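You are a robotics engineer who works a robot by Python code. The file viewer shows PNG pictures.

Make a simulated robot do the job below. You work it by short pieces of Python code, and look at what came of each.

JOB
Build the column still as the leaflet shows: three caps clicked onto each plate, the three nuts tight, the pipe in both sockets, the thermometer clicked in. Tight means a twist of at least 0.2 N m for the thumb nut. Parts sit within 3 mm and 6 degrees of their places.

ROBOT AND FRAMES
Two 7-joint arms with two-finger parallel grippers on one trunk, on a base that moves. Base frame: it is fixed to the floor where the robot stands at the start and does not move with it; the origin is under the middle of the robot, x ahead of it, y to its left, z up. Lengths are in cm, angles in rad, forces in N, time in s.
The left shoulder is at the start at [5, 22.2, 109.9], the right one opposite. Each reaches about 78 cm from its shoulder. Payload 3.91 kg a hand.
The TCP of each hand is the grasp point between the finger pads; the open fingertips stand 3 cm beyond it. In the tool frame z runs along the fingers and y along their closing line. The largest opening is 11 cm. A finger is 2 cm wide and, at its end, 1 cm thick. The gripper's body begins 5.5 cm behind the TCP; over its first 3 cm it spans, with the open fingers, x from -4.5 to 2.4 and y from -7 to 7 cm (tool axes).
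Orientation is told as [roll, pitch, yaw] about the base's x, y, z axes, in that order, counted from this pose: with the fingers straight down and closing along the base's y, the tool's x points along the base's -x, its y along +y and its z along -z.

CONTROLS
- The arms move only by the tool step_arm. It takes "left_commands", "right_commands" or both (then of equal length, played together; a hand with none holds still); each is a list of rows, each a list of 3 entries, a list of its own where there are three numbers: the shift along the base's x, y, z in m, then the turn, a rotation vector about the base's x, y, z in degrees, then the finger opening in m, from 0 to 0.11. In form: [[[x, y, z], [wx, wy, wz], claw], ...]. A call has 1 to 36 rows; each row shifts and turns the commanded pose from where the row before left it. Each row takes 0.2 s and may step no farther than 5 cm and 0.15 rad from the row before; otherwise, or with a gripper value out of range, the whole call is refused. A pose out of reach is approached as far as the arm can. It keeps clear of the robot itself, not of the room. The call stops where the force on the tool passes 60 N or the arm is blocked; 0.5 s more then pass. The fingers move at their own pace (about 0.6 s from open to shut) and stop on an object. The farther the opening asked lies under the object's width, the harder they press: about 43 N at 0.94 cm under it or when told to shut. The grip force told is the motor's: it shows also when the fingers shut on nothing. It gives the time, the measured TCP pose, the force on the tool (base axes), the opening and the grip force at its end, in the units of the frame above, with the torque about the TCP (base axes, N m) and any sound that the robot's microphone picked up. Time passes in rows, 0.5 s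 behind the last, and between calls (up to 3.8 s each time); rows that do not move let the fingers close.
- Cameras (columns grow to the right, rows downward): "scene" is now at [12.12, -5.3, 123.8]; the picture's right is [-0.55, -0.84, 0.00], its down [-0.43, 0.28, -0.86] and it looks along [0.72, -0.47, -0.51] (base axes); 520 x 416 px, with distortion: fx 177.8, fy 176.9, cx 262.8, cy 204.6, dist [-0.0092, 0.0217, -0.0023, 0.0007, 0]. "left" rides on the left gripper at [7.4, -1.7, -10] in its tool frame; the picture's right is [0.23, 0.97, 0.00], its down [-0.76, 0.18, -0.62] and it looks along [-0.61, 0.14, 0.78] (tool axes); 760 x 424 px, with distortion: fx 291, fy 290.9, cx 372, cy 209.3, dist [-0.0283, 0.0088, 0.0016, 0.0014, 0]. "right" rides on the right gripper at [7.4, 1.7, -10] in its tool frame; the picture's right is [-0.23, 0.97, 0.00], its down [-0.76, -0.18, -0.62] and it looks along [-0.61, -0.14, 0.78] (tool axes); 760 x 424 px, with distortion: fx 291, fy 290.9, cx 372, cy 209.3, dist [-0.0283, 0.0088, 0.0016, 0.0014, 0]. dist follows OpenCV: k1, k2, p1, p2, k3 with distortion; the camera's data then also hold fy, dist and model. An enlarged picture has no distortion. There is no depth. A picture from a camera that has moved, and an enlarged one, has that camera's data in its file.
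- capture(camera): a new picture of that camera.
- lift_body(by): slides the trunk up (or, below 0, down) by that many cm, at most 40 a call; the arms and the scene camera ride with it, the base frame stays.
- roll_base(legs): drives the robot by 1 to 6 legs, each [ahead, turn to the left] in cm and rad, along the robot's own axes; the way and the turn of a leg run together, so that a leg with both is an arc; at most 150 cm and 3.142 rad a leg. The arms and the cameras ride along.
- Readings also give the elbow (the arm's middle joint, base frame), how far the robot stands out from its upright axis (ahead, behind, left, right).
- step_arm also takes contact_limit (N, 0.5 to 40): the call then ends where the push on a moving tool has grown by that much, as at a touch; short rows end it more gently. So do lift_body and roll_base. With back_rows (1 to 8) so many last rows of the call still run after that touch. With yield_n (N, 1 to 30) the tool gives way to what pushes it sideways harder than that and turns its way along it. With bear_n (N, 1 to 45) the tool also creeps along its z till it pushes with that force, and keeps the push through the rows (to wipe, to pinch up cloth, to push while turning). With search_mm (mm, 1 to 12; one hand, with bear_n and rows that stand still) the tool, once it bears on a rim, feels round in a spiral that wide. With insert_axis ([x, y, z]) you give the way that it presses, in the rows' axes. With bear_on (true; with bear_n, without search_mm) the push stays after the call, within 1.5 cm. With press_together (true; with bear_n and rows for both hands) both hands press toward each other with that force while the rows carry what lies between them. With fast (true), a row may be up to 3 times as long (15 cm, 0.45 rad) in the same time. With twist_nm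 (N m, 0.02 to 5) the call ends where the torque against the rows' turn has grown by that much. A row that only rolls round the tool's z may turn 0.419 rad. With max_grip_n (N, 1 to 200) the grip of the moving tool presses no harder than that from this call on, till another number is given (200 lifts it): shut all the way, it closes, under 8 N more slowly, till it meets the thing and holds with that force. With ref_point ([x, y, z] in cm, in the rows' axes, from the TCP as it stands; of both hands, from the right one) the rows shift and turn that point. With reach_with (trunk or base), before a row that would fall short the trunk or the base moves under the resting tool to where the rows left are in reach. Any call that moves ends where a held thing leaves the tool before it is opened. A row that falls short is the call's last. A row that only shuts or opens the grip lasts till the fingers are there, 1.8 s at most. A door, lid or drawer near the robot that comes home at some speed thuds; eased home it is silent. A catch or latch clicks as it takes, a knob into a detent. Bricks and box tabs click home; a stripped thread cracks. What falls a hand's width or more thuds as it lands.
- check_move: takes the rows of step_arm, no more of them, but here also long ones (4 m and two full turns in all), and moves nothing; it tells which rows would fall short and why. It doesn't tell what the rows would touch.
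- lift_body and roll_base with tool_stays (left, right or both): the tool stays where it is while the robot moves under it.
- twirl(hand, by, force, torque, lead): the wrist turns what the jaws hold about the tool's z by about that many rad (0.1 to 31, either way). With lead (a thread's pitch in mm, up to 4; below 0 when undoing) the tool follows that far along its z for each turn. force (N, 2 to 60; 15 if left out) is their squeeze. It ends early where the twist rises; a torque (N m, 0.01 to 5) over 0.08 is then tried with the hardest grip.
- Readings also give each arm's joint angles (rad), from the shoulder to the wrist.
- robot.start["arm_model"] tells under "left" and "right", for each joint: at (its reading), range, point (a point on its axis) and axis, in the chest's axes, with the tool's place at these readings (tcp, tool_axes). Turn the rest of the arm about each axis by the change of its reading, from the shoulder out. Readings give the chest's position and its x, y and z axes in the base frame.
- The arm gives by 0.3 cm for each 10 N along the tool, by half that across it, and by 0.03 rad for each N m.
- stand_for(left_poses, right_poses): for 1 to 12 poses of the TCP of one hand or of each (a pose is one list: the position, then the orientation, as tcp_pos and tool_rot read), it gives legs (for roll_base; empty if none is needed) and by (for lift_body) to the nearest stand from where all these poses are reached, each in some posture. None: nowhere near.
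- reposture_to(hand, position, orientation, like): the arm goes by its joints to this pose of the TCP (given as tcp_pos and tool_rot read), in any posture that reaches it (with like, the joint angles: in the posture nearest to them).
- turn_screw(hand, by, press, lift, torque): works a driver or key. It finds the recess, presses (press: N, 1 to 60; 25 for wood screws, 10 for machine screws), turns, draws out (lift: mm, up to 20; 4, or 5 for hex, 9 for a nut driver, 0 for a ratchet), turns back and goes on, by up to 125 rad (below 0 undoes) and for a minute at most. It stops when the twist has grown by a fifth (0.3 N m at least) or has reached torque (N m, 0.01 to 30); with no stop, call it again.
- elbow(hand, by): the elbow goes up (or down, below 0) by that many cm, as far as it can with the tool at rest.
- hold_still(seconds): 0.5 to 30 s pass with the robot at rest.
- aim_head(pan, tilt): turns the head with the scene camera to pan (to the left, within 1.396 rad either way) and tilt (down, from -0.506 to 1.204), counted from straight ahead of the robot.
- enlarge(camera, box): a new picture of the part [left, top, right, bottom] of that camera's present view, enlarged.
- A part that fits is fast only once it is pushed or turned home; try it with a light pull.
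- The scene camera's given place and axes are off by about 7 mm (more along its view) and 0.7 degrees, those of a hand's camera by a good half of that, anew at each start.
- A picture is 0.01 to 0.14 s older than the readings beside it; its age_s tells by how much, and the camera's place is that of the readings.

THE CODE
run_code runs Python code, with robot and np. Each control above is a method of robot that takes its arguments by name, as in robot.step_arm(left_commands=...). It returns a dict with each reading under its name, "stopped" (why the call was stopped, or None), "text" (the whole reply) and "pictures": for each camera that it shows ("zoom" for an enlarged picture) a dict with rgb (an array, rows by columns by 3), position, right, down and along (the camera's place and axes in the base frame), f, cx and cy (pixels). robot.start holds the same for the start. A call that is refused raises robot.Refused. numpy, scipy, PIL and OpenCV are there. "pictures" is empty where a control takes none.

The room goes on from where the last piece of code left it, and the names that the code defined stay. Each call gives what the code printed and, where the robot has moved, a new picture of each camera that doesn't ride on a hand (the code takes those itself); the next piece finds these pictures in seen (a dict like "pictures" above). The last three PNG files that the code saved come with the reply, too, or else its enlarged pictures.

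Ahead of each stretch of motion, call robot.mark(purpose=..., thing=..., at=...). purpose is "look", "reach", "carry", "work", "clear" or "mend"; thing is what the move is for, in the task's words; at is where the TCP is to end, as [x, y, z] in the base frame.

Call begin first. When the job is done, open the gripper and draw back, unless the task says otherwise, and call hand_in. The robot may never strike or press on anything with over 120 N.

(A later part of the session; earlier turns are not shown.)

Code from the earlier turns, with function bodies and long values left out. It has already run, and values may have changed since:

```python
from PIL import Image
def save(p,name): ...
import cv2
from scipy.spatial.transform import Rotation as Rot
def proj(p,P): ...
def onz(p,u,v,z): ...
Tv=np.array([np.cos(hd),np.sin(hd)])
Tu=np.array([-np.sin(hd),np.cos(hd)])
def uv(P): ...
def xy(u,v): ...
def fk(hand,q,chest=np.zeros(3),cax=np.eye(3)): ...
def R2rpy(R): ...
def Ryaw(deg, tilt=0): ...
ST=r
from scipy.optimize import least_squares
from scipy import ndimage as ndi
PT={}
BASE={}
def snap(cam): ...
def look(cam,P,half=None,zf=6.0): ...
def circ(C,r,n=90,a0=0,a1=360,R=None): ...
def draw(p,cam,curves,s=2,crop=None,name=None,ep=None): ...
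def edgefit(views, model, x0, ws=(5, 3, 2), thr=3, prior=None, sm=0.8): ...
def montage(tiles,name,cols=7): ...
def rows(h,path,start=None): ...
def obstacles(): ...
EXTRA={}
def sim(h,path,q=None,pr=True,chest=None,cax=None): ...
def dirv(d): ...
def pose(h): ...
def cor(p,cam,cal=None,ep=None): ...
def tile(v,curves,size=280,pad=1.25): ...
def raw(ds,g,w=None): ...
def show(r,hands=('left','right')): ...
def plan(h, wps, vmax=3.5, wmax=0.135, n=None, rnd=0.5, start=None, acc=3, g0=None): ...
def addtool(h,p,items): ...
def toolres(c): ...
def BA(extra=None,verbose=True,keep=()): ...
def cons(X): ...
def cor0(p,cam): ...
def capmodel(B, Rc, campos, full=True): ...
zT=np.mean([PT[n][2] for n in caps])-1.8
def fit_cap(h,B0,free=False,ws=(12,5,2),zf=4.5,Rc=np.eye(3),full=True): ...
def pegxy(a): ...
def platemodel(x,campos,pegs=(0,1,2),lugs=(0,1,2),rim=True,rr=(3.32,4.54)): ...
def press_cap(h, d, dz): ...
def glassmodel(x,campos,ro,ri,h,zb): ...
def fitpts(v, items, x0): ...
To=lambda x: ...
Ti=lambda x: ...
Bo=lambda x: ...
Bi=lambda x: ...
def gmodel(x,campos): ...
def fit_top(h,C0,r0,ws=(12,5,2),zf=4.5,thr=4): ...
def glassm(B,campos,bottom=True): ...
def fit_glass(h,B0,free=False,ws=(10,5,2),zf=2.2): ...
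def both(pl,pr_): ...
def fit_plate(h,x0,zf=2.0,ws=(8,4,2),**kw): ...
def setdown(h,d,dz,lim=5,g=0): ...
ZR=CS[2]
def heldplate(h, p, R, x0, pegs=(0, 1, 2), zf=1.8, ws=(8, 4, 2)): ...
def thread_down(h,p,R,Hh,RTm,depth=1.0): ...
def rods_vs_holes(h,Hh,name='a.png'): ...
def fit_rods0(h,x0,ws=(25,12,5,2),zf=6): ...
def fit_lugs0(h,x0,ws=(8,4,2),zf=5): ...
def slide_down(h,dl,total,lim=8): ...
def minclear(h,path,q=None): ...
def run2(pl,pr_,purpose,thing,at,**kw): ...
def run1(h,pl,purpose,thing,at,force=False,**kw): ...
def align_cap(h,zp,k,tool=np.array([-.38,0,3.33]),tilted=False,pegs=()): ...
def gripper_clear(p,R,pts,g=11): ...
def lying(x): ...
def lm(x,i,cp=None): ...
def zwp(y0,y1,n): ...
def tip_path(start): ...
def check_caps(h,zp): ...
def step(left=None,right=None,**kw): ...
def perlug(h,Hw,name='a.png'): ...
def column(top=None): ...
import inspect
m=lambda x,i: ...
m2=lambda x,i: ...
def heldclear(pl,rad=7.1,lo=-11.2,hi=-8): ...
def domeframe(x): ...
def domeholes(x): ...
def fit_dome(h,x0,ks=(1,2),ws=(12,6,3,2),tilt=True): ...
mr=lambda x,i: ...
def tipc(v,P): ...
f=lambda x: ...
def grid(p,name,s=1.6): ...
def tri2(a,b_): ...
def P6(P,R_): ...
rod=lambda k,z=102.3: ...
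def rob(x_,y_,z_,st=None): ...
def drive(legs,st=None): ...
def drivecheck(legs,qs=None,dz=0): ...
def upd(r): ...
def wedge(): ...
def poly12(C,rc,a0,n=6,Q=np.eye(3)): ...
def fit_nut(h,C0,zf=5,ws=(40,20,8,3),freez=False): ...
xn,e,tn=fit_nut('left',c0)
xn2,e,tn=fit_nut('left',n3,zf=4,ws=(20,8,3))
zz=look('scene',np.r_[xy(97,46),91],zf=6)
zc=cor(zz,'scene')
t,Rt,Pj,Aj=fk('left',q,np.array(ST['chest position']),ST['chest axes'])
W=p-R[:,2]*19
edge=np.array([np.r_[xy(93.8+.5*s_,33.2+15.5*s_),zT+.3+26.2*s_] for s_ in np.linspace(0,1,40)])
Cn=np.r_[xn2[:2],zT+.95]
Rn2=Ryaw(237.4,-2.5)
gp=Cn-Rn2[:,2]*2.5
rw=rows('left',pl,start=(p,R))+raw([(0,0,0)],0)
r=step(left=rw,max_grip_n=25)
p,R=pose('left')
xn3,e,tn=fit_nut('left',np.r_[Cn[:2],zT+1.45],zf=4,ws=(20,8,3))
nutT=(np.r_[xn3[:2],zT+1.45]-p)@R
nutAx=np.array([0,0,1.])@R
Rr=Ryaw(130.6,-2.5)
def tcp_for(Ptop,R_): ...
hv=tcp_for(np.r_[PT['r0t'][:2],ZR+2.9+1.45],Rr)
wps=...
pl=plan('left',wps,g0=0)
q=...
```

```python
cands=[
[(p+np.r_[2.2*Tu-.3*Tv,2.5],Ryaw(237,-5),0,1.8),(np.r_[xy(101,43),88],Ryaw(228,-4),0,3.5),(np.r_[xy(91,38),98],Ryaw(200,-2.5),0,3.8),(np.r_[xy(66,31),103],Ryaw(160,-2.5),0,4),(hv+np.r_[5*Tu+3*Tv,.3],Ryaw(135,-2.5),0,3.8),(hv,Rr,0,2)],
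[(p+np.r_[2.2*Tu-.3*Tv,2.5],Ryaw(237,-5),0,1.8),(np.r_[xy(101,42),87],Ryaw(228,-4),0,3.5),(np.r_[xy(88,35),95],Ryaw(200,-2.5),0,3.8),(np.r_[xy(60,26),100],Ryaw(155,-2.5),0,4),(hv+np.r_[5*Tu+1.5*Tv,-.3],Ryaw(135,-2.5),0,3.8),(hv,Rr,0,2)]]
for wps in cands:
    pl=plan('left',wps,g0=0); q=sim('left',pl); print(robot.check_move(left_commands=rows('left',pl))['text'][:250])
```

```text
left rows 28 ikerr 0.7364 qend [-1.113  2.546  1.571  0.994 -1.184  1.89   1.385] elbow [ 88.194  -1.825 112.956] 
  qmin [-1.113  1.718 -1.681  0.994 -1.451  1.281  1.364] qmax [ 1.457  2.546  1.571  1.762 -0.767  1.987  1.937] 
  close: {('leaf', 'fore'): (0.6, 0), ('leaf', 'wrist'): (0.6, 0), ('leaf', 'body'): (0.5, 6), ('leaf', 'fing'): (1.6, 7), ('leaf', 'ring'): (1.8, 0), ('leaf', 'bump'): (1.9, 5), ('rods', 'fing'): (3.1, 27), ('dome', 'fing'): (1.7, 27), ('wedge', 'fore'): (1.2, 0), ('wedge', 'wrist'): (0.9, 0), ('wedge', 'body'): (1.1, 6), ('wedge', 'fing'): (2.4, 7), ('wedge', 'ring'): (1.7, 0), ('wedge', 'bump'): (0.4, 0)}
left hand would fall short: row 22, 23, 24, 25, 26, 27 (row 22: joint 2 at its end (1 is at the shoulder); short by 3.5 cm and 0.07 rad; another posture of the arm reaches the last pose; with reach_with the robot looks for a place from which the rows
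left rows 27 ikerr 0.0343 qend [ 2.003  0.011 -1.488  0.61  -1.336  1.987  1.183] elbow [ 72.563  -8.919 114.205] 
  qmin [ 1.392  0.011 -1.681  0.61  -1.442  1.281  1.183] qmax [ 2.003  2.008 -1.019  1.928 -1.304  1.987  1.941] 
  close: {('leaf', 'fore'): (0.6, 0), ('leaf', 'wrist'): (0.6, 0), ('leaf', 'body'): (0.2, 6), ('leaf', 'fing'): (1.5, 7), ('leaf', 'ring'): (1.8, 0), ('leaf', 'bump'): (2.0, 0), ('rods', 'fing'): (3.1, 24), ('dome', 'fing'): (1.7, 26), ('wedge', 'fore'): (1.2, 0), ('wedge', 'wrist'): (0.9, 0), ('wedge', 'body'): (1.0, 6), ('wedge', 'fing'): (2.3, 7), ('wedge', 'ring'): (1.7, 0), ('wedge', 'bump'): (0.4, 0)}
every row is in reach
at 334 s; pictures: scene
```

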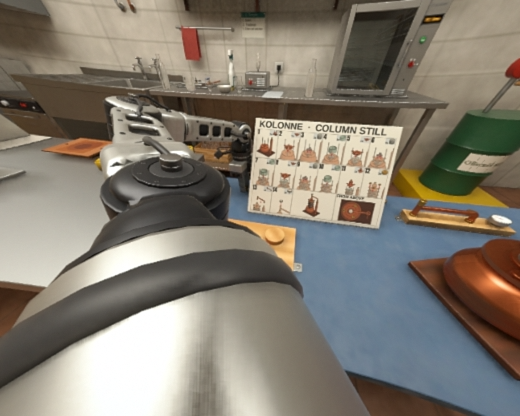

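```python
wps=[(p+np.r_[2.4*Tu-.5*Tv,2.2],Ryaw(237,-5),0,1.8),(np.r_[xy(103,35),83],Ryaw(224,-4),0,3.5),(np.r_[xy(88,28),90],Ryaw(197,-2.5),0,3.8),(np.r_[xy(60,23),99],Ryaw(155,-2.5),0,4),(hv+np.r_[5.5*Tu+1.2*Tv,-.2],Ryaw(135,-2.5),0,3.8),(hv,Rr,0,2)]
pl=plan('left',wps,g0=0); q=sim('left',pl)
O=obstacles(); pts=np.vstack([O['leaf'][0],O['wedge'][0]]); print([round(min(gripper_clear(P_,R_,pts,2.7).values()),1) for P_,R_,g in pl[:14]])
t=robot.check_move(left_commands=rows('left',pl))['text']; print(t[:250])
if 'every row' in t:
    r=run1('left',pl,'carry','thumb nut',tcp_for(np.r_[PT['r0t'][:2],ZR+1.45],Rr),force=True)
    r=upd(robot.aim_head(pan=0.1,tilt=0.5))
    save(BASE['left'],'a.png')
```

```text
left rows 28 ikerr 0.0006 qend [ 2.003  0.011 -1.488  0.61  -1.336  1.987  1.183] elbow [ 72.563  -8.919 114.205] 
  qmin [ 1.391  0.011 -1.682  0.61  -1.435  1.28   1.183] qmax [ 2.003  2.238 -0.977  2.234 -1.29   1.987  2.09 ] 
  close: {('leaf', 'fore'): (0.7, 0), ('leaf', 'wrist'): (0.7, 0), ('leaf', 'body'): (3.3, 0), ('leaf', 'ring'): (1.8, 0), ('leaf', 'bump'): (2.0, 0), ('rods', 'fing'): (3.1, 25), ('dome', 'fing'): (1.7, 27), ('wedge', 'fore'): (1.2, 0), ('wedge', 'wrist'): (0.9, 0), ('wedge', 'body'): (1.7, 0), ('wedge', 'fing'): (3.6, 0), ('wedge', 'ring'): (1.7, 0), ('wedge', 'bump'): (0.4, 0)}
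[np.float64(0.4), np.float64(1.1), np.float64(2.2), np.float64(3.1), np.float64(3.7), np.float64(4.4), np.float64(3.9), np.float64(4.5), np.float64(4.6), np.float64(6.4), np.float64(8.5), np.float64(10.4), np.float64(12.1), np.float64(13.6)]
every row is in reach
left 28 {('leaf', 'fore'): (0.7, 0), ('leaf', 'wrist'): (0.7, 0), ('leaf', 'ring'): (1.8, 0), ('leaf', 'bump'): (2.0, 0), ('dome', 'fing'): (1.7, 27), ('wedge', 'fore'): (1.2, 0), ('wedge', 'wrist'): (1.1, 0), ('wedge', 'body'): (1.7, 0), ('wedge', 'ring'): (1.7, 0), ('wedge', 'bump'): (0.4, 0)} q [ 2.003  0.011 -1.488  0.61  -1.336  1.987  1.183] elbow [ 72.563  -8.919 114.205]
every row is in reach
left tcp [102.28, 12.43, 85.13] rot [  -0.06   -3.55 -143.53] F [0.7, -0.5, -0.7] T [0.01, -0.02, 0.0] gap 0.4 gf 0.0 
   q [1.408, 2.225, -1.422, 2.012, -1.414, 1.531, 1.799] elbow [89.95, 38.63, 104.72]
['time_s: 336.6', 'stopped in row 10 (left hand): the held thing left the tool; the commanded pose is now the measured one'] chest z 101.62
at 338 s; pictures: scene, a.png
```

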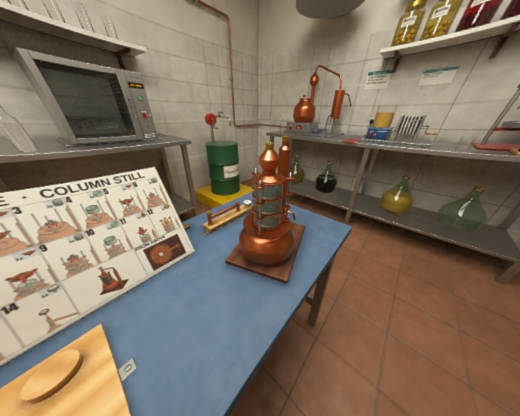

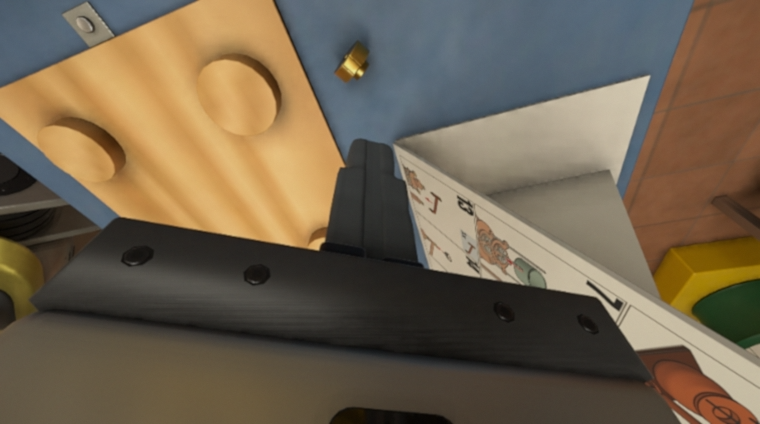

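```python
snap('left'); v=cor0(BASE['left'],'left'); c0=onz(v,352,63,zT+1.3); print(c0,uv(c0))
zz=look('left',c0,zf=6); grid(zz,'a.png',s=1.6)
save(BASE['left'],'b.png')
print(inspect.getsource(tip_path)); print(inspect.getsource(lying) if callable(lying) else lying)
print({k:uv(PT[k]).round(1) for k in ('trayNR','trayNL','trayFR')})
```

```text
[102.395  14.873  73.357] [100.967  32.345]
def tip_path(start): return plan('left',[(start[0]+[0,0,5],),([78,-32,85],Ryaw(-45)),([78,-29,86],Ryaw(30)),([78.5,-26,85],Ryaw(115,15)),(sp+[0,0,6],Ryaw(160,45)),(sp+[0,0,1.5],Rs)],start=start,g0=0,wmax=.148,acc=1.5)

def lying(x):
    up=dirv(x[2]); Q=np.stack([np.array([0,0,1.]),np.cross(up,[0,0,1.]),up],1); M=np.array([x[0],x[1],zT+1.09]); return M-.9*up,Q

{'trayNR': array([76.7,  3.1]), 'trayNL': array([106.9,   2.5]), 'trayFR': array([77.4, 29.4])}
at 338 s; pictures: a.png, b.png
```

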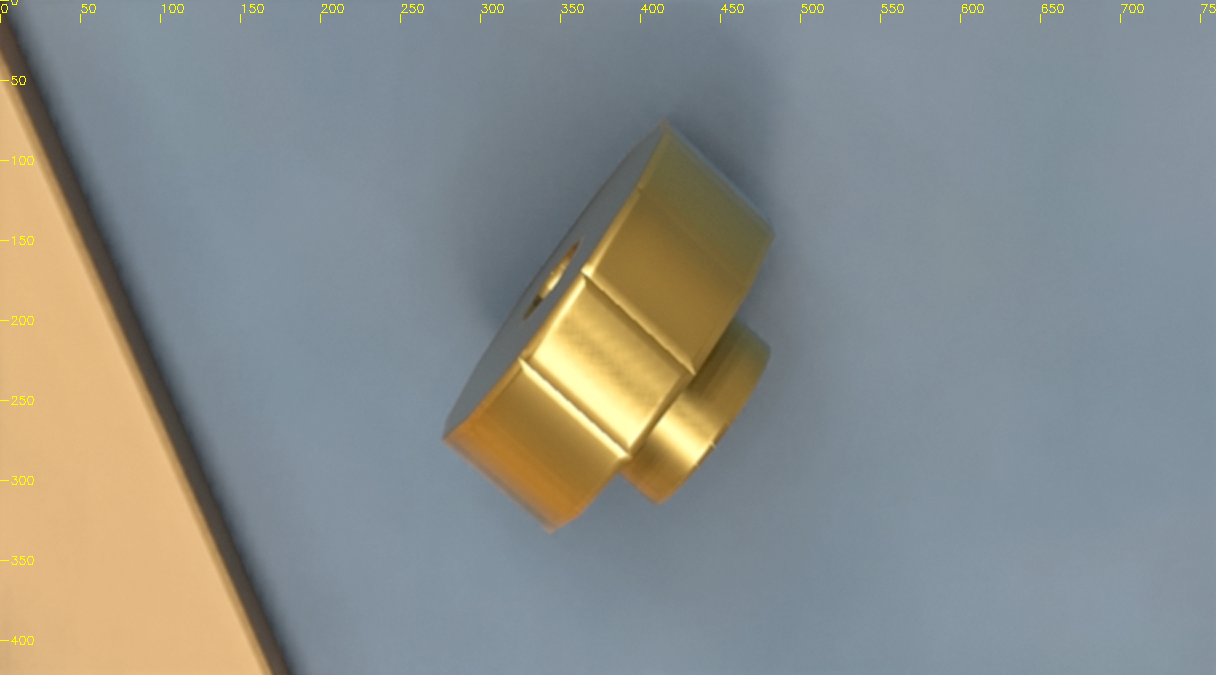

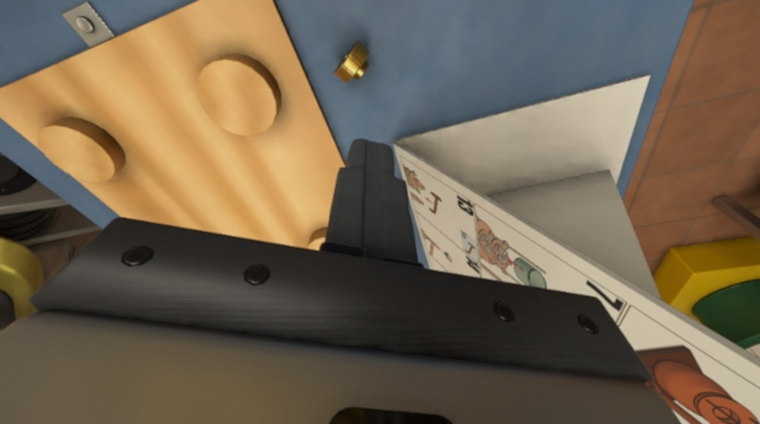

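```python
zc=cor0(zz,'left')
def lnut(x):
    a=dirv(x[2]); b_=np.cross([0,0,1.],a); C=np.array([x[0],x[1],zT+x[3]*np.cos(np.radians(15))]); return C,a,b_
def vtx(x,k,s_): # k: vertex index, s_: axial offset
    C,a,b_=lnut(x); t=np.radians(15+30*k); return C+a*s_+x[3]*(np.cos(t)*b_+np.sin(t)*np.array([0,0,1.]))
A0=onz(zc,585/1.6,273/1.6,zT+2.6); B0=onz(zc,695/1.6,374/1.6,zT+2.6); print(A0-B0,np.linalg.norm(A0-B0),np.degrees(np.arctan2(*(A0-B0)[[1,0]])))
ang=np.degrees(np.arctan2(*(A0-B0)[[1,0]]))
obsT=[(665,120),(638,190),(585,273),(521,360),(443,437)]; obsB=[(774,235),(695,374),(629,459),(553,533)]
x0=np.r_[c0[:2],ang,1.35,1.0]
def res(x):
    T_=proj(zc,np.array([vtx(x,k,x[4]/2) for k in range(-1,7)])); B_=proj(zc,np.array([vtx(x,k,-x[4]/2) for k in range(-1,7)])); o=[]
    for ob,M in ((obsT,T_),(obsB,B_)):
        for u_ in ob:
            d=M-np.array(u_)/1.6; o+=list(d[np.argmin(np.linalg.norm(d,axis=1))])
    return np.array(o)
s=least_squares(res,x0,loss='soft_l1'); xl=s.x; print(xl,np.abs(s.fun).round(1))
C,a,b_=lnut(xl); Q=np.stack([b_,np.array([0,0,1.]),a],1)
cv_=[np.array([vtx(xl,k,s_*xl[4]/2) for k in range(12)]) for s_ in (1,-1)]+[circ(C-a*(xl[4]/2+.45),.7,60,R=Q)]
montage([tile(zc,[np.repeat(c_,2,0) for c_ in cv_],600)],'a.png',cols=1); print(C,uv(C),'axis',xl[2],'table angle',xl[2]+24)
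```

```text
[-0.154  0.949  0.   ] 0.9618387976577217 99.23104312996743
[102.553  14.976  99.51    1.354   0.982] [6.2 0.6 0.4 1.4 4.3 2.7 3.1 0.9 4.7 6.3 6.5 5.7 2.5 3.5 0.6 0.6 2.6 9.2]
[102.553  14.976  73.365] [101.126  32.447] axis 99.50988981988397 table angle 123.50988981988397
at 338 s; pictures: a.png
```

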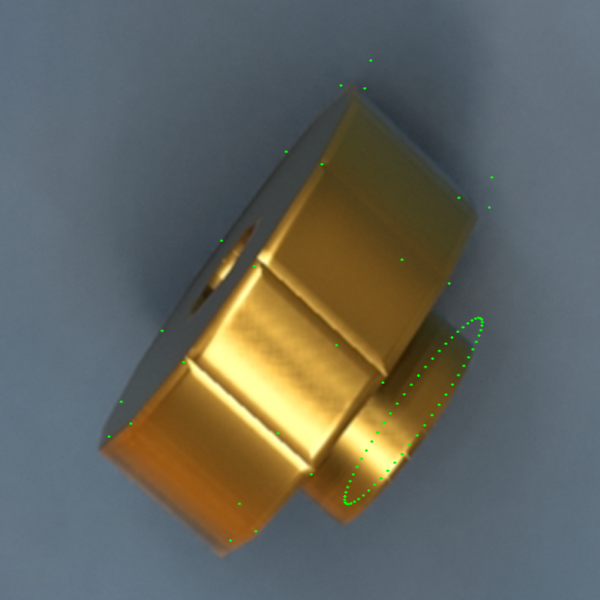

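```python
snap('left'); zz2=look('left',c0,zf=6); print('change',np.abs(zz2['rgb'].astype(float)-zz['rgb']).mean())
def lnut(x):
    a=dirv(x[2]); b_=np.cross([0,0,1.],a); C=np.array([x[0],x[1],zT+1.32]); return C,a,b_
def vtx(x,k,s_):
    C,a,b_=lnut(x); t=np.radians(x[5]+30*k); return C+a*s_+x[3]*(np.cos(t)*b_+np.sin(t)*np.array([0,0,1.]))
best=None
for r0 in range(0,30,5):
    s=least_squares(res,np.r_[xl[:5],r0],loss='soft_l1')
    if best is None or s.cost<best.cost: best=s
xl=best.x; print(xl,np.abs(best.fun).round(1))
C,a,b_=lnut(xl); Q=np.stack([b_,np.array([0,0,1.]),a],1)
cv_=[np.array([vtx(xl,k,s_*xl[4]/2) for k in range(12)]) for s_ in (1,-1)]+[circ(C-a*(xl[4]/2+.6),.7,60,R=Q),circ(C+a*xl[4]/2,.33,40,R=Q)]
montage([tile(zc,[np.repeat(c_,2,0) for c_ in cv_],600),tile(cor0(zz2,'left'),[np.repeat(c_,2,0) for c_ in cv_[:2]],600)],'a.png',cols=2); print(C,uv(C))
```

```text
change 3.1273062692275713
[102.423  14.943  99.194   1.331   0.972  22.378] [0.1 0.2 0.1 0.5 1.1 0.3 0.1 0.6 0.9 2.7 0.4 0.5 0.5 0.8 1.6 1.  1.7 0.4]
[102.423  14.943  73.377] [101.043  32.341]
at 338 s; pictures: a.png
```

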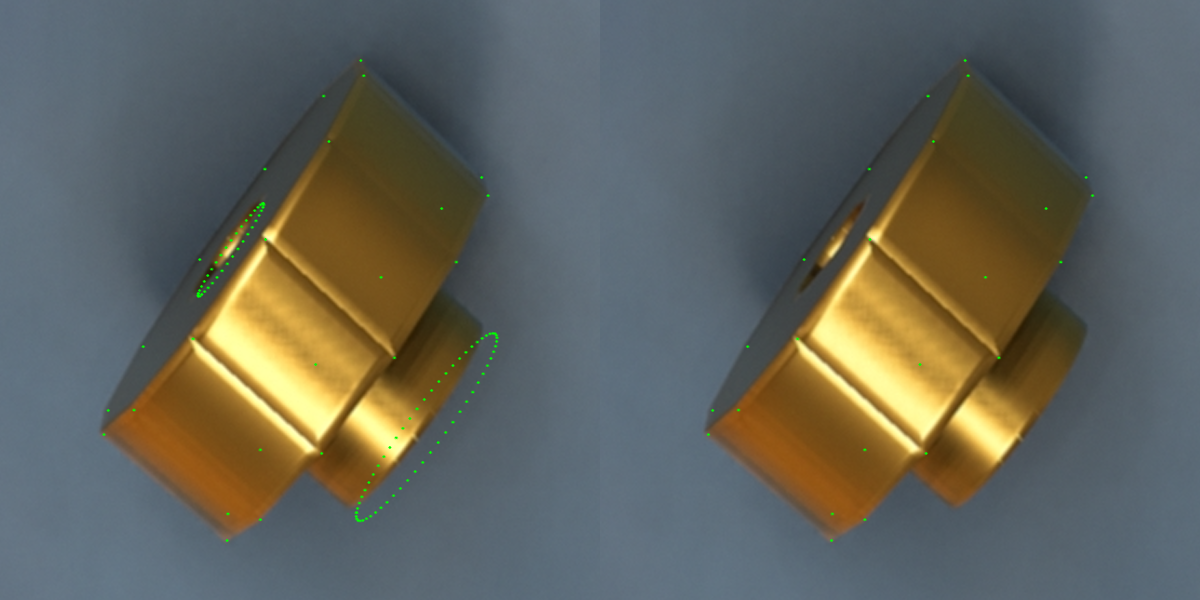

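```python
p,R=pose('left'); Cl=C.copy(); ax=xl[2]
Rp=Ryaw(ax+180,-45); gp=Cl-Rp@np.array([-0.1,0,2.05]); print(Rp[:,2],gp)
EXTRA['pegs']=(np.vstack([circ(np.r_[xy(u_,v_),zT+2.5],r_,16) for u_,v_ in [(101,23.5),(83.3,23.7),(83,8.6),(101,8.4)] for r_ in (1,2.6)]),0.0)
pre=gp-Rp[:,2]*2.0+[0,0,1.6]
plA=plan('left',[(pre+[0,0,3]+2*dirv(ax),Ryaw(ax+170,-38),3.9,3),(pre,Rp,3.9,1.5)],g0=1.0); q=sim('left',plA); print(robot.check_move(left_commands=rows('left',plA))['text'][:250])
q=sim('left',[(gp,Rp,.036)],q=q)
SD=np.r_[xy(65,19),zT+0.97]; Rs=Ryaw(150,45); sp=SD-Rs@np.array([-0.1,0,2.05])
plB=plan('left',[(gp+[0,0,4]+1*dirv(ax),Rp,0,1.8),(np.r_[xy(92,25),84],Ryaw(235,-12),0,3.5),(np.r_[xy(75,20),82],Ryaw(175,28),0,3.5),(sp+[0,0,4],Rs,0,3),(sp+[0,0,1.2],Rs,0,1.5)],start=(gp,Rp),g0=0,wmax=.14)
q=sim('left',plB,q=q); print(Rs@(Rp.T@dirv(ax)))
```

```text
[ 0.113 -0.698 -0.707] [102.18   16.444  74.756]
left rows 14 ikerr 0.0944 qend [ 1.12   2.546 -2.01   1.99  -0.167  0.513  1.331] elbow [ 82.445  42.647 111.153] 
  qmin [ 1.044  2.24  -2.01   1.957 -1.407  0.513  1.331] qmax [ 1.59   2.546 -1.432  2.01  -0.167  1.521  1.943] 
  close: {('pegs', 'fing'): (2.6, 13)}
every row is in reach
left rows 1 ikerr 0.0 qend [ 1.195  2.466 -2.087  1.96  -0.174  0.442  1.307] elbow [ 84.301  42.342 108.834] 
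  qmin [ 1.195  2.466 -2.087  1.96  -0.174  0.442  1.307] qmax [ 1.195  2.466 -2.087  1.96  -0.174  0.442  1.307] 
  close: {('pegs', 'body'): (2.4, 0), ('pegs', 'fing'): (1.9, 0)}
left rows 27 ikerr 0.3274 qend [-1.132  2.546  0.748  2.357 -2.164  1.638  2.876] elbow [ 88.804  -2.221 111.085] 
  qmin [-1.132  2.472 -2.078  1.964 -2.164  0.446  1.31 ] qmax [ 1.187  2.546  0.802  2.493 -0.164  1.666  2.876] 
  close: {('pegs', 'body'): (2.7, 0), ('pegs', 'fing'): (3.5, 0)}
[0. 0. 1.]
at 338 s; pictures: scene
```

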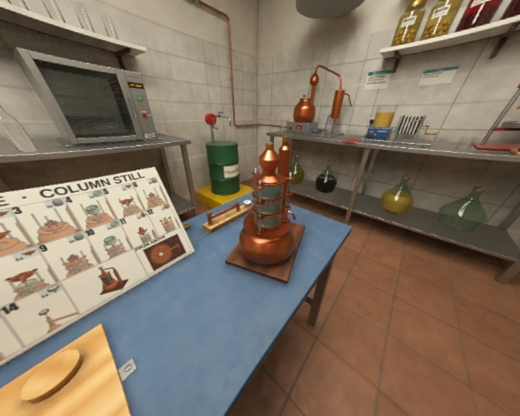

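```python
r=run1('left',plA,'mend','thumb nut',gp)
p,R=pose('left'); print(p-pre,np.degrees(Rot.from_matrix(R@Rp.T).as_rotvec()))
zz=look('left',Cl,zf=4); zc=cor0(zz,'left')
cv_=[np.array([vtx(xl,k,s_*xl[4]/2) for k in range(12)]) for s_ in (1,-1)]+[circ(C+a*xl[4]/2,.33,40,R=Q)]
montage([tile(zc,[np.repeat(c_,2,0) for c_ in cv_],600,pad=1.6)],'a.png',cols=1); save(BASE['left'],'b.png')
```

```text
left 14 {('pegs', 'fing'): (2.6, 13)} q [ 1.12   2.546 -2.01   1.99  -0.167  0.513  1.331] elbow [ 82.445  42.647 111.153]
every row is in reach
left tcp [101.95, 17.79, 77.87] rot [ -0.06 -44.81 -80.56] F [0.5, -0.4, -1.1] T [0.0, 0.03, -0.01] gap 3.92 gf 0.0 
   q [1.147, 2.553, -2.004, 1.995, -0.236, 0.508, 1.398] elbow [82.05, 42.83, 110.74]
['time_s: 341.7'] chest z 101.79
[-0.019  0.114  0.079] [0.188 0.037 0.272]
at 342 s; pictures: scene, a.png, b.png
```

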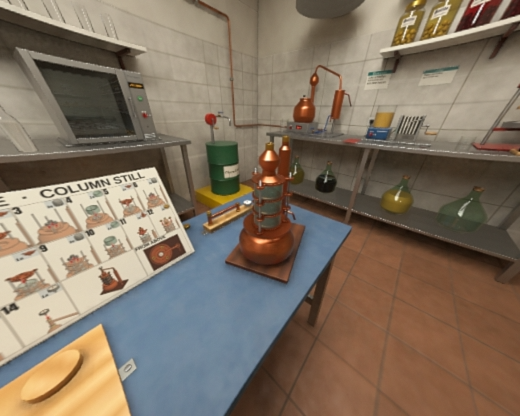

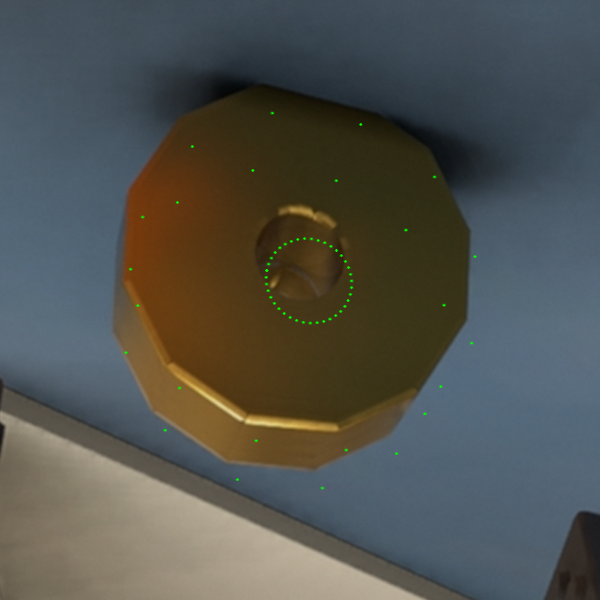

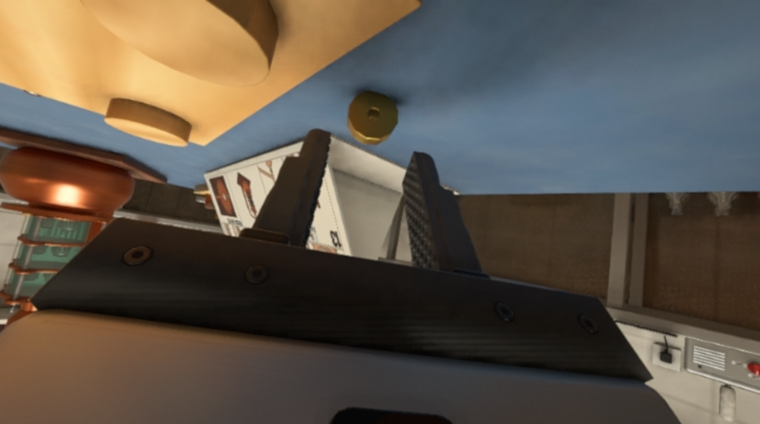

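```python
ztop=cor0(zz2,'left')
def nutface(x,s_,k0=0):
    a=dirv(x[3]); b_=np.cross([0,0,1.],a); Q=np.stack([b_,np.array([0,0,1.]),a],1)
    return poly12(np.array(x[:3])+a*s_,x[5],x[4]-15,Q=Q)
x0=np.r_[C[:2],C[2]-.2,xl[2],xl[5],1.33]
xs,e,n=edgefit([zc],lambda x,i:nutface(x,.49)+[c_ for c_ in nutface(x,-.49)[1:5]],x0,ws=(14,7,3),thr=3,prior=[.2,.2,1,2,5,.01]); print(xs,e)
def res2(x):
    a=dirv(x[3]); b_=np.cross([0,0,1.],a); o=[]
    for ob,s_ in ((obsT,.49),(obsB,-.49)):
        M=proj(ztop,np.array([x[:3]+a*s_+1.333*(np.cos(t)*b_+np.sin(t)*np.array([0,0,1.])) for t in np.radians(x[4]+30*np.arange(-1,7))]))
        for u_ in ob:
            d=M-np.array(u_)/1.6; o+=list(d[np.argmin(np.linalg.norm(d,axis=1))])
    o+=list((proj(zc,x[:3]+a*.49)[0]-proj(zc,xs[:3]+dirv(xs[3])*.49)[0])*3)
    return np.array(o)
s=least_squares(res2,xs[:5]); print(s.x,np.abs(s.fun).round(1))
montage([tile(zc,nutface(xs,.49)+nutface(xs,-.49)[1:5],600,pad=1.4)],'a.png',cols=1)
print('rel tool',(s.x[:3]-p)@R,(xs[:3]-p)@R)
```

```text
[102.312  14.936  73.218  98.931  22.811   1.374] 0.45
[102.347  14.906  73.194  99.334  23.794] [2.7 3.2 1.  0.4 1.1 0.3 0.4 0.6 0.5 4.5 1.6 2.3 0.6 0.6 2.  1.2 2.  1.3 5.2 0.5]
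rel tool [ 1.1   -0.095  5.469] [ 1.108 -0.124  5.428]
at 342 s; pictures: a.png
```

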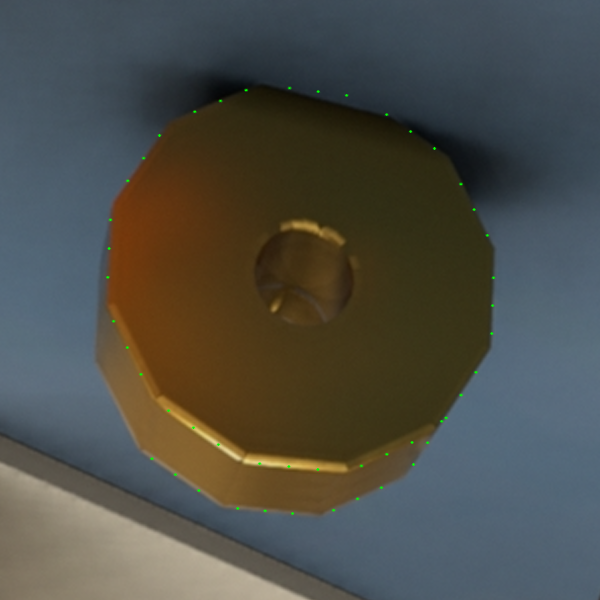

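```python
d=R@np.array([1.1,-0.11,3.3]); print(d)
robot.mark(purpose='mend',thing='thumb nut',at=[float(x) for x in p+d])
w=[.15,.25,.25,.17,.1,.05,.03,0]
r=step(left=[[[float(x)/100 for x in d*k],[0,0,0],g/100] for k,g in zip(w,[3.8,3.7,3.6,3.5,3.4,3.4,3.4,3.4])],contact_limit=5,max_grip_n=200); show(r,['left'])
p,R=pose('left'); zc=cor0(look('left',xs[:3],zf=4),'left')
xs2,e,n=edgefit([zc],lambda x,i:nutface(x,.49),xs,ws=(20,10,5,3),thr=3,prior=[.1,.1,1,1,3,.01]); print(xs2,e,(xs2[:3]-p)@R)
montage([tile(zc,nutface(xs2,.49),600,pad=1.6)],'a.png',cols=1)
```

```text
[ 0.145 -1.542 -3.116]
left tcp [102.05, 16.29, 74.86] rot [ -0.06 -44.81 -80.67] F [-1.6, 1.9, 3.1] T [0.03, 0.01, 0.03] gap 3.39 gf 0.0 
   q [1.218, 2.471, -2.086, 1.969, -0.237, 0.433, 1.367] elbow [84.3, 42.77, 108.68]
['time_s: 343.8'] chest z 101.8
[102.295  14.876  73.21   98.943  23.14    1.37 ] 0.31 [0.059 0.016 2.176]
at 344 s; pictures: scene, a.png
```

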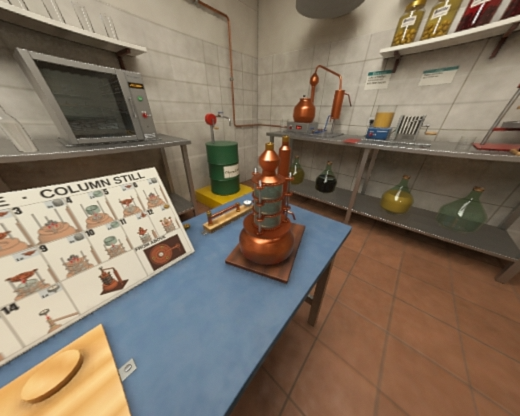

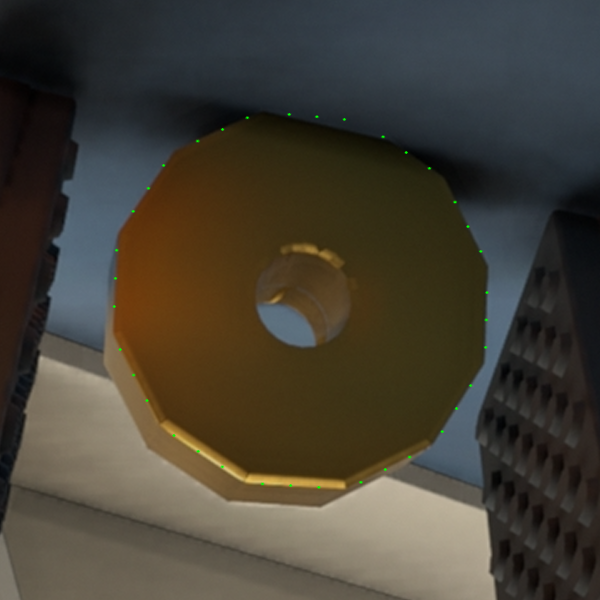

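```python
r=step(left=raw([(0,0,.05)],3.4)+raw([(0,0,0)],0),max_grip_n=200); show(r,['left'])
p,R=pose('left'); zc=cor0(look('left',xs[:3],zf=4),'left')
xs2,e,n=edgefit([zc],lambda x,i:nutface(x,.49),xs2,ws=(20,10,5,3),thr=3,prior=[.1,.1,1,1,3,.01]); print(xs2,e,(xs2[:3]-p)@R)
montage([tile(zc,nutface(xs2,.49),600,pad=1.6)],'a.png',cols=1)
```

```text
left tcp [102.07, 16.31, 74.86] rot [  0.   -45.03 -80.62] F [-0.5, 0.9, 3.0] T [-0.05, 0.02, 0.02] gap 2.41 gf 43.0 
   q [1.218, 2.473, -2.086, 1.967, -0.237, 0.433, 1.365] elbow [84.01, 42.7, 108.29]
['time_s: 344.5'] chest z 101.79
[102.308  14.888  73.231  98.902  23.72    1.371] 0.37 [ 0.045 -0.002  2.172]
at 345 s; pictures: scene, a.png
```

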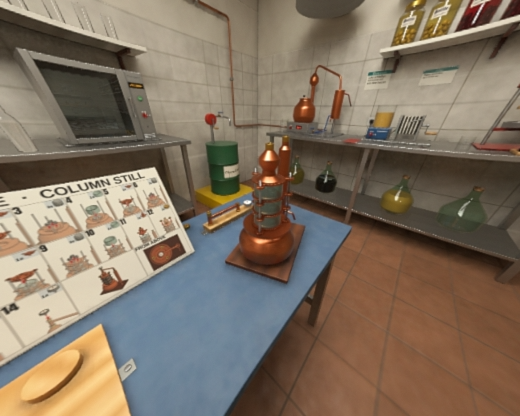

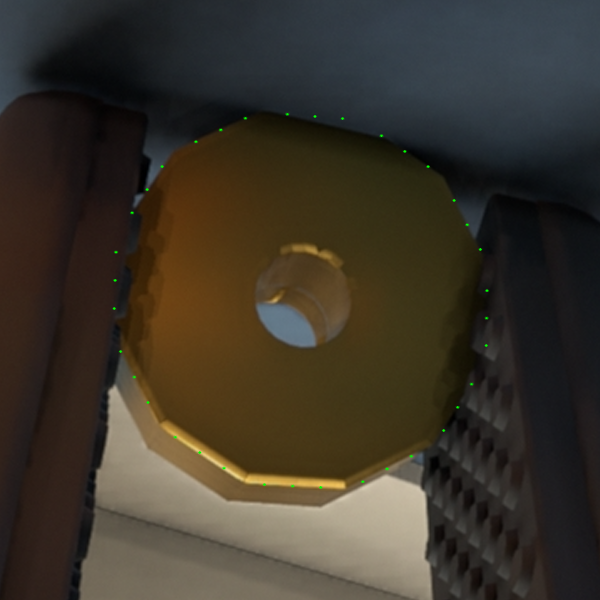

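```python
def rollrows(R_,total_deg,g,maxstep=23.5,ramp=True):
    n=int(np.ceil(abs(total_deg)/maxstep)); 
    if ramp and abs(total_deg)>100:
        n+=1; w=np.ones(n); w[0]=w[-1]=.5
    else: w=np.ones(n)
    w=w/w.sum()*total_deg
    return [[[0,0,0],[float(x) for x in R_[:,2]*a_],g/100] for a_ in w]
Rm=Rot.from_euler('xyz',ST['left_tool_rot']).as_matrix()@Ryaw(0)
print(np.degrees(Rot.from_matrix(Rm@R.T).as_rotvec()))
sh=1.5*Tu+1.0*Tv
rw=raw([(0,0,.5),(sh[0]*.2,sh[1]*.2,1.2),(sh[0]*.4,sh[1]*.4,1.3)],0)+rollrows(R,180,0)+raw([(sh[0]*.3,sh[1]*.3,-.9),(sh[0]*.1,sh[1]*.1,-1.0),(0,0,-.5)],0)
print(robot.check_move(left_commands=rw)['text'])
r=step(left=rw); show(r,['left'])
p,R=pose('left'); Cn=p+R@np.array([.045,0,2.17]); print(Cn,R[:,2])
save(BASE['left'],'b.png'); save(look('left',Cn,zf=4),'a.png')
```

```text
[ 0.011  0.114 -0.031]
every row is in reach
left tcp [103.48, 16.94, 75.5] rot [-0.06 45.44 99.69] F [-0.6, -0.2, -0.9] T [0.01, 0.0, 0.0] gap 2.41 gf 43.4 
   q [1.347, 2.532, -2.056, 1.915, -0.503, 0.532, -1.548] elbow [82.37, 44.06, 105.99]
['time_s: 347.9'] chest z 101.66
[103.676  15.69   73.914] [ 0.12  -0.703 -0.701]
at 348 s; pictures: scene, b.png, a.png
```

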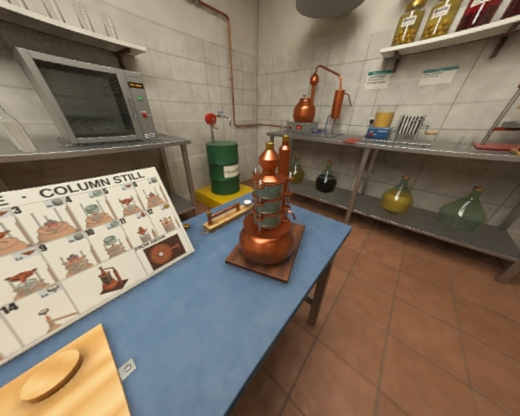

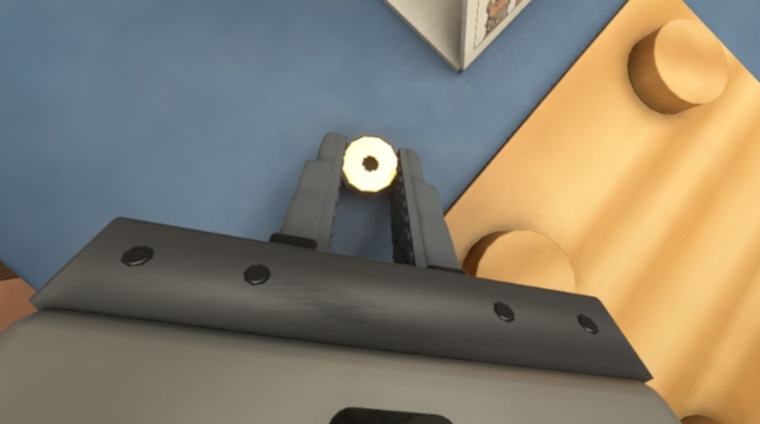

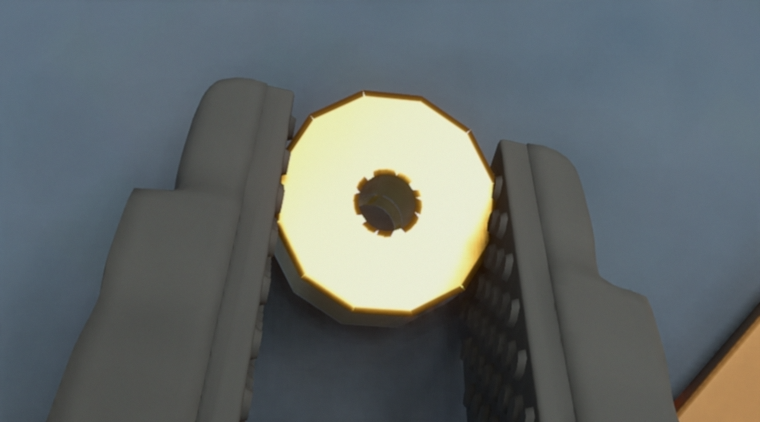

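```python
def rectify(v,C,half=1.7,n=340,Q=np.eye(3)):
    g_=np.linspace(-half,half,n); X,Y=np.meshgrid(g_,-g_)
    U=proj(v,np.array(C)+np.c_[X.ravel(),Y.ravel(),0*X.ravel()]@Q.T)
    return cv2.remap(v['rgb'],U[:,0].reshape(n,n).astype(np.float32),U[:,1].reshape(n,n).astype(np.float32),cv2.INTER_CUBIC)
def notch(v,C,rs=np.linspace(.33,.46,14)):
    a_=np.radians(np.arange(360)); out=[]
    g=v['rgb'].astype(float).mean(2)
    for r_ in rs:
        U=proj(v,np.array(C)+r_*np.c_[np.cos(a_),np.sin(a_),0*a_]); pr=ndi.map_coordinates(g,[U[:,1],U[:,0]],order=1)
        z_=(pr*np.exp(8j*a_)).mean(); out.append((round(r_,2),round(abs(z_),1),round(np.degrees(np.angle(z_))/8%45,1)))
    return out
xq,e,tq=fit_nut('left',Cn+[0,0,.49],zf=6,ws=(20,8,3)); print(xq,e,'closing axis',(np.degrees(np.arctan2(R[1,1],R[0,1])))%45)
Ct=np.r_[xq[:2],Cn[2]+.49]; print(notch(tq[0],Ct))
Image.fromarray(np.hstack([rectify(tq[0],Ct,n=500),rectify(tq[0],Ct,.6,n=500)])).save('a.png')
r=step(left=raw([(0,0,-.25),(0,0,-.15),(0,0,-.1),(0,0,-.08),(0,0,-.08),(0,0,-.06),(0,0,-.06)],0),contact_limit=3); show(r,['left'])
```

```text
[103.691  15.689  16.594   1.318   0.344] 0.33 closing axis 9.71604413373035
[(np.float64(0.33), np.float64(7.3), np.float64(8.9)), (np.float64(0.34), np.float64(12.2), np.float64(8.1)), (np.float64(0.35), np.float64(16.2), np.float64(6.1)), (np.float64(0.36), np.float64(20.0), np.float64(4.8)), (np.float64(0.37), np.float64(20.4), np.float64(4.1)), (np.float64(0.38), np.float64(17.8), np.float64(3.2)), (np.float64(0.39), np.float64(12.9), np.float64(1.5)), (np.float64(0.4), np.float64(9.1), np.float64(43.9)), (np.float64(0.41), np.float64(7.2), np.float64(42.1)), (np.float64(0.42), np.float64(4.4), np.float64(42.1)), (np.float64(0.43), np.float64(1.4), np.float64(42.9)), (np.float64(0.44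), np.float64(0.2), np.float64(43.7)), (np.float64(0.45), np.float64(0.0), np.float64(41.2)), (np.float64(0.46), np.float64(0.0), np.float64(35.5))]
left tcp [103.52, 17.09, 74.87] rot [-0.06 45.44 99.81] F [0.4, -0.8, 1.1] T [-0.02, 0.0, 0.01] gap 2.41 gf 43.1 
   q [1.363, 2.525, -2.075, 1.906, -0.506, 0.525, -1.555] elbow [82.75, 44.14, 105.62]
['time_s: 349.7', "stopped in row 7 (left hand): the force on the tool changed by as much as was asked; the commanded pose now lies on the row's line, as far along as the tool got"] chest z 101.66
at 350 s; pictures: scene, a.png
```

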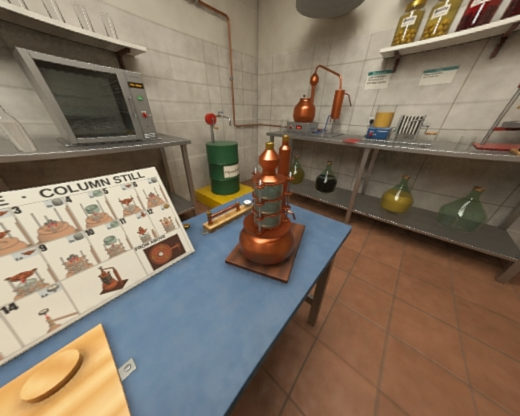

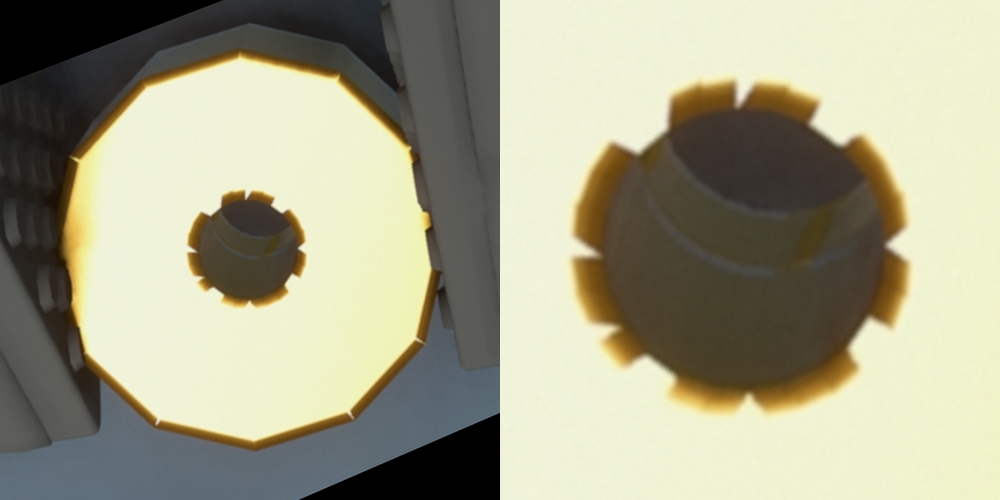

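```python
p,R=pose('left'); Cn=p+R@np.array([.045,0,2.17]); print(Cn)
zT2=Cn[2]-1.25
pl=[(p,R,.037)]
for s_ in (.06,.18,.32,.46,.6,.74,.86,.95,1,1):
    th=45.4*(1-s_); R_=Ryaw(99.8+45*s_**1.5,th); t_=np.radians(th)
    z_=zT2+.3*min(1,s_*6)+2.95*np.cos(t_)+1.0*np.sin(t_)
    L=(z_-(zT2+1.0))/np.cos(t_); P_=np.r_[Cn[:2],zT2+1.0]-R_[:,2]*L
    pl.append((P_,R_,.038))
q=sim('left',pl); print(np.round([x[0]-p for x in pl],2))
r=run1('left',pl,'mend','thumb nut',pl[-1][0],force=True)
p,R=pose('left'); xn,e,tn=fit_nut('left',np.r_[Cn[:2],zT2+1.47],zf=5,ws=(30,15,8,3)); print(p,xn,e,(np.r_[xn[:2],zT2+1.47]-p)@R)
Image.fromarray(np.hstack([tile(tn[0],tn[1],500,pad=1.8),rectify(tn[0],np.r_[xn[:2],zT2+1.47],.6,n=500)])).save('a.png')
```

```text
[103.695  15.759  73.243]
left rows 11 ikerr 0.0001 qend [-0.219  2.347 -1.208  1.973 -0.126  0.355 -0.444] elbow [ 91.975  17.53  120.563] 
  qmin [-0.219  2.328 -2.081  1.906 -0.521  0.134 -1.561] qmax [ 1.366  2.531 -1.208  2.099 -0.126  0.527 -0.444] 
  close: {('leaf', 'body'): (3.4, 10), ('wedge', 'body'): (3.9, 10), ('pegs', 'body'): (2.7, 0), ('pegs', 'fing'): (2.8, 1)}
[[ 0.    0.    0.  ]
 [-0.05  0.22  0.22]
 [-0.12  0.11  0.51]
 [-0.16 -0.22  0.61]
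 [-0.17 -0.55  0.66]
 [-0.13 -0.87  0.68]
 [-0.04 -1.16  0.65]
 [ 0.09 -1.37  0.6 ]
 [ 0.2  -1.5   0.55]
 [ 0.27 -1.55  0.51]
 [ 0.27 -1.55  0.51]]
left 11 {('pegs', 'body'): (2.7, 0), ('pegs', 'fing'): (2.8, 1)} q [-0.219  2.347 -1.208  1.973 -0.126  0.355 -0.444] elbow [ 91.975  17.53  120.563]
every row is in reach
Traceback (most recent call last):
  File "code172", line 10, in <module>
    r=run1('left',pl,'mend','thumb nut',pl[-1][0],force=True)
  File "code70", line 19, in run1
    r=step(**{h:rw},**kw); show(r,[h]); return r
  File "code93", line 4, in step
    r=_step(left=left,right=right,**kw)
  File "code21", line 46, in step
    r=robot.step_arm(**a,**kw); ST=r
Refused: row 5 steps farther than a row can; nothing moved
at 350 s; pictures: scene
```

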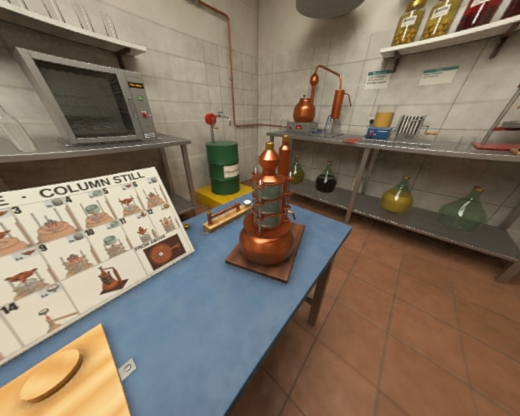

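```python
pl=[(p,R,.037)]
for s_ in (.05,.15,.27,.38,.49,.6,.7,.8,.89,.96,1,1):
    th=45.4*(1-s_); R_=Ryaw(99.8+45*s_**1.3,th); t_=np.radians(th)
    z_=zT2+.3*min(1,s_*6)+2.95*np.cos(t_)+1.0*np.sin(t_)
    L=(z_-(zT2+1.0))/np.cos(t_); P_=np.r_[Cn[:2],zT2+1.0]-R_[:,2]*L
    pl.append((P_,R_,.038))
print(np.round([np.linalg.norm(x[1]) for x in rows('left',pl)],1))
r=run1('left',pl,'mend','thumb nut',pl[-1][0],force=True)
p,R=pose('left'); xn,e,tn=fit_nut('left',np.r_[Cn[:2],zT2+1.47],zf=5,ws=(30,15,8,3)); print(p,xn,e,(np.r_[xn[:2],zT2+1.47]-p)@R)
Image.fromarray(np.hstack([tile(tn[0],tn[1],500,pad=1.8),rectify(tn[0],np.r_[xn[:2],zT2+1.47],.6,n=500)])).save('a.png')
```

```text
[0.  2.5 5.4 7.  6.8 7.1 7.3 6.9 7.  6.5 5.1 3.  0. ]
left 13 {('pegs', 'body'): (2.7, 0), ('pegs', 'fing'): (2.8, 2)} q [-0.228  2.35  -1.207  1.973 -0.103  0.354 -0.463] elbow [ 91.964  17.34  120.57 ]
every row is in reach
left tcp [103.78, 15.59, 75.38] rot [ -0.06  -0.11 144.5 ] F [0.7, -1.0, -0.1] T [-0.01, 0.0, 0.0] gap 3.85 gf 0.0 
   q [-0.227, 2.351, -1.201, 1.967, -0.119, 0.365, -0.45] elbow [91.92, 17.42, 120.57]
['time_s: 353.0'] chest z 101.66
[103.715  15.773  75.284] [103.655  15.755  17.278   1.322   0.335] 0.3 [-0.034  0.049  1.822]
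at 353 s; pictures: scene, a.png
```

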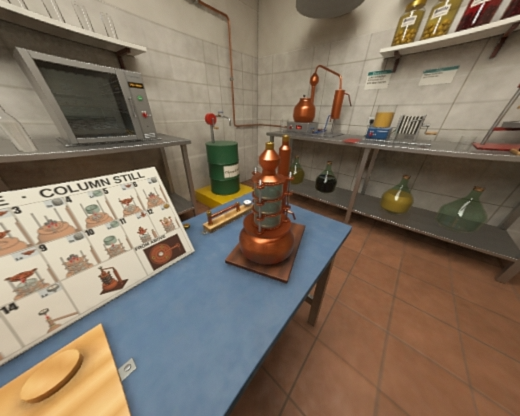

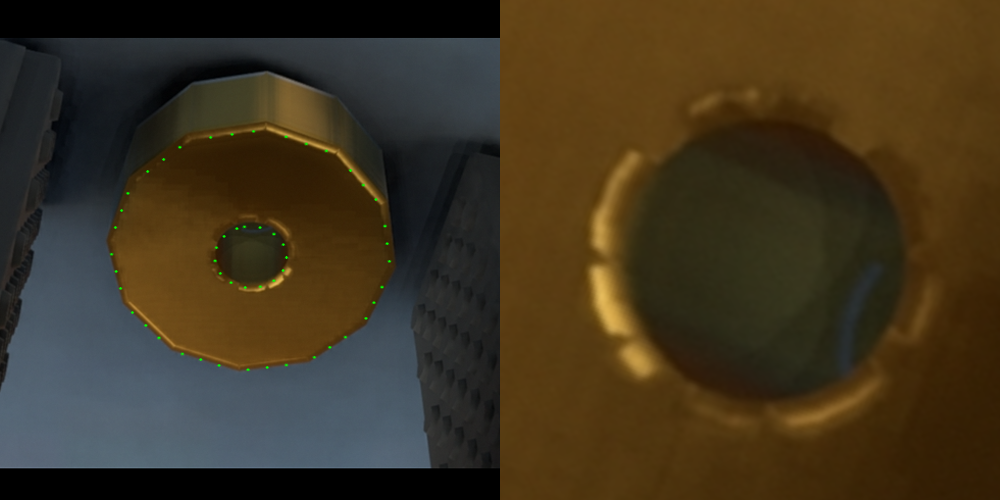

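```python
d=R@np.array([-.03,.05,.12])
r=step(left=raw([d,(0,0,0)],3.3)+raw([(0,0,0)],0),max_grip_n=200); show(r,['left'])
p,R=pose('left'); xn,e,tn=fit_nut('left',np.r_[Cn[:2],zT2+1.47],zf=5,ws=(30,15,8,3)); print(p,xn,e,(np.r_[xn[:2],zT2+1.47]-p)@R)
Image.fromarray(np.hstack([tile(tn[0],tn[1],500,pad=1.8),rectify(tn[0],np.r_[xn[:2],zT2+1.47],.6,n=500)])).save('a.png')
```

```text
left tcp [103.82, 15.55, 75.28] rot [ -0.06  -0.11 144.5 ] F [0.4, 0.2, 0.9] T [-0.01, 0.02, 0.04] gap 2.39 gf 42.7 
   q [-0.229, 2.349, -1.199, 1.965, -0.119, 0.363, -0.45] elbow [91.93, 17.34, 120.52]
['time_s: 353.8', 'left_mean force: [-0.26, -0.09, -0.16]', 'right_mean force: [0.11, -0.29, -0.04]'] chest z 101.66
[103.632  15.74   75.242] [103.552  15.777  17.266   1.328   0.337] 0.41 [-0.083  0.016  1.78 ]
at 354 s; pictures: scene, a.png
```

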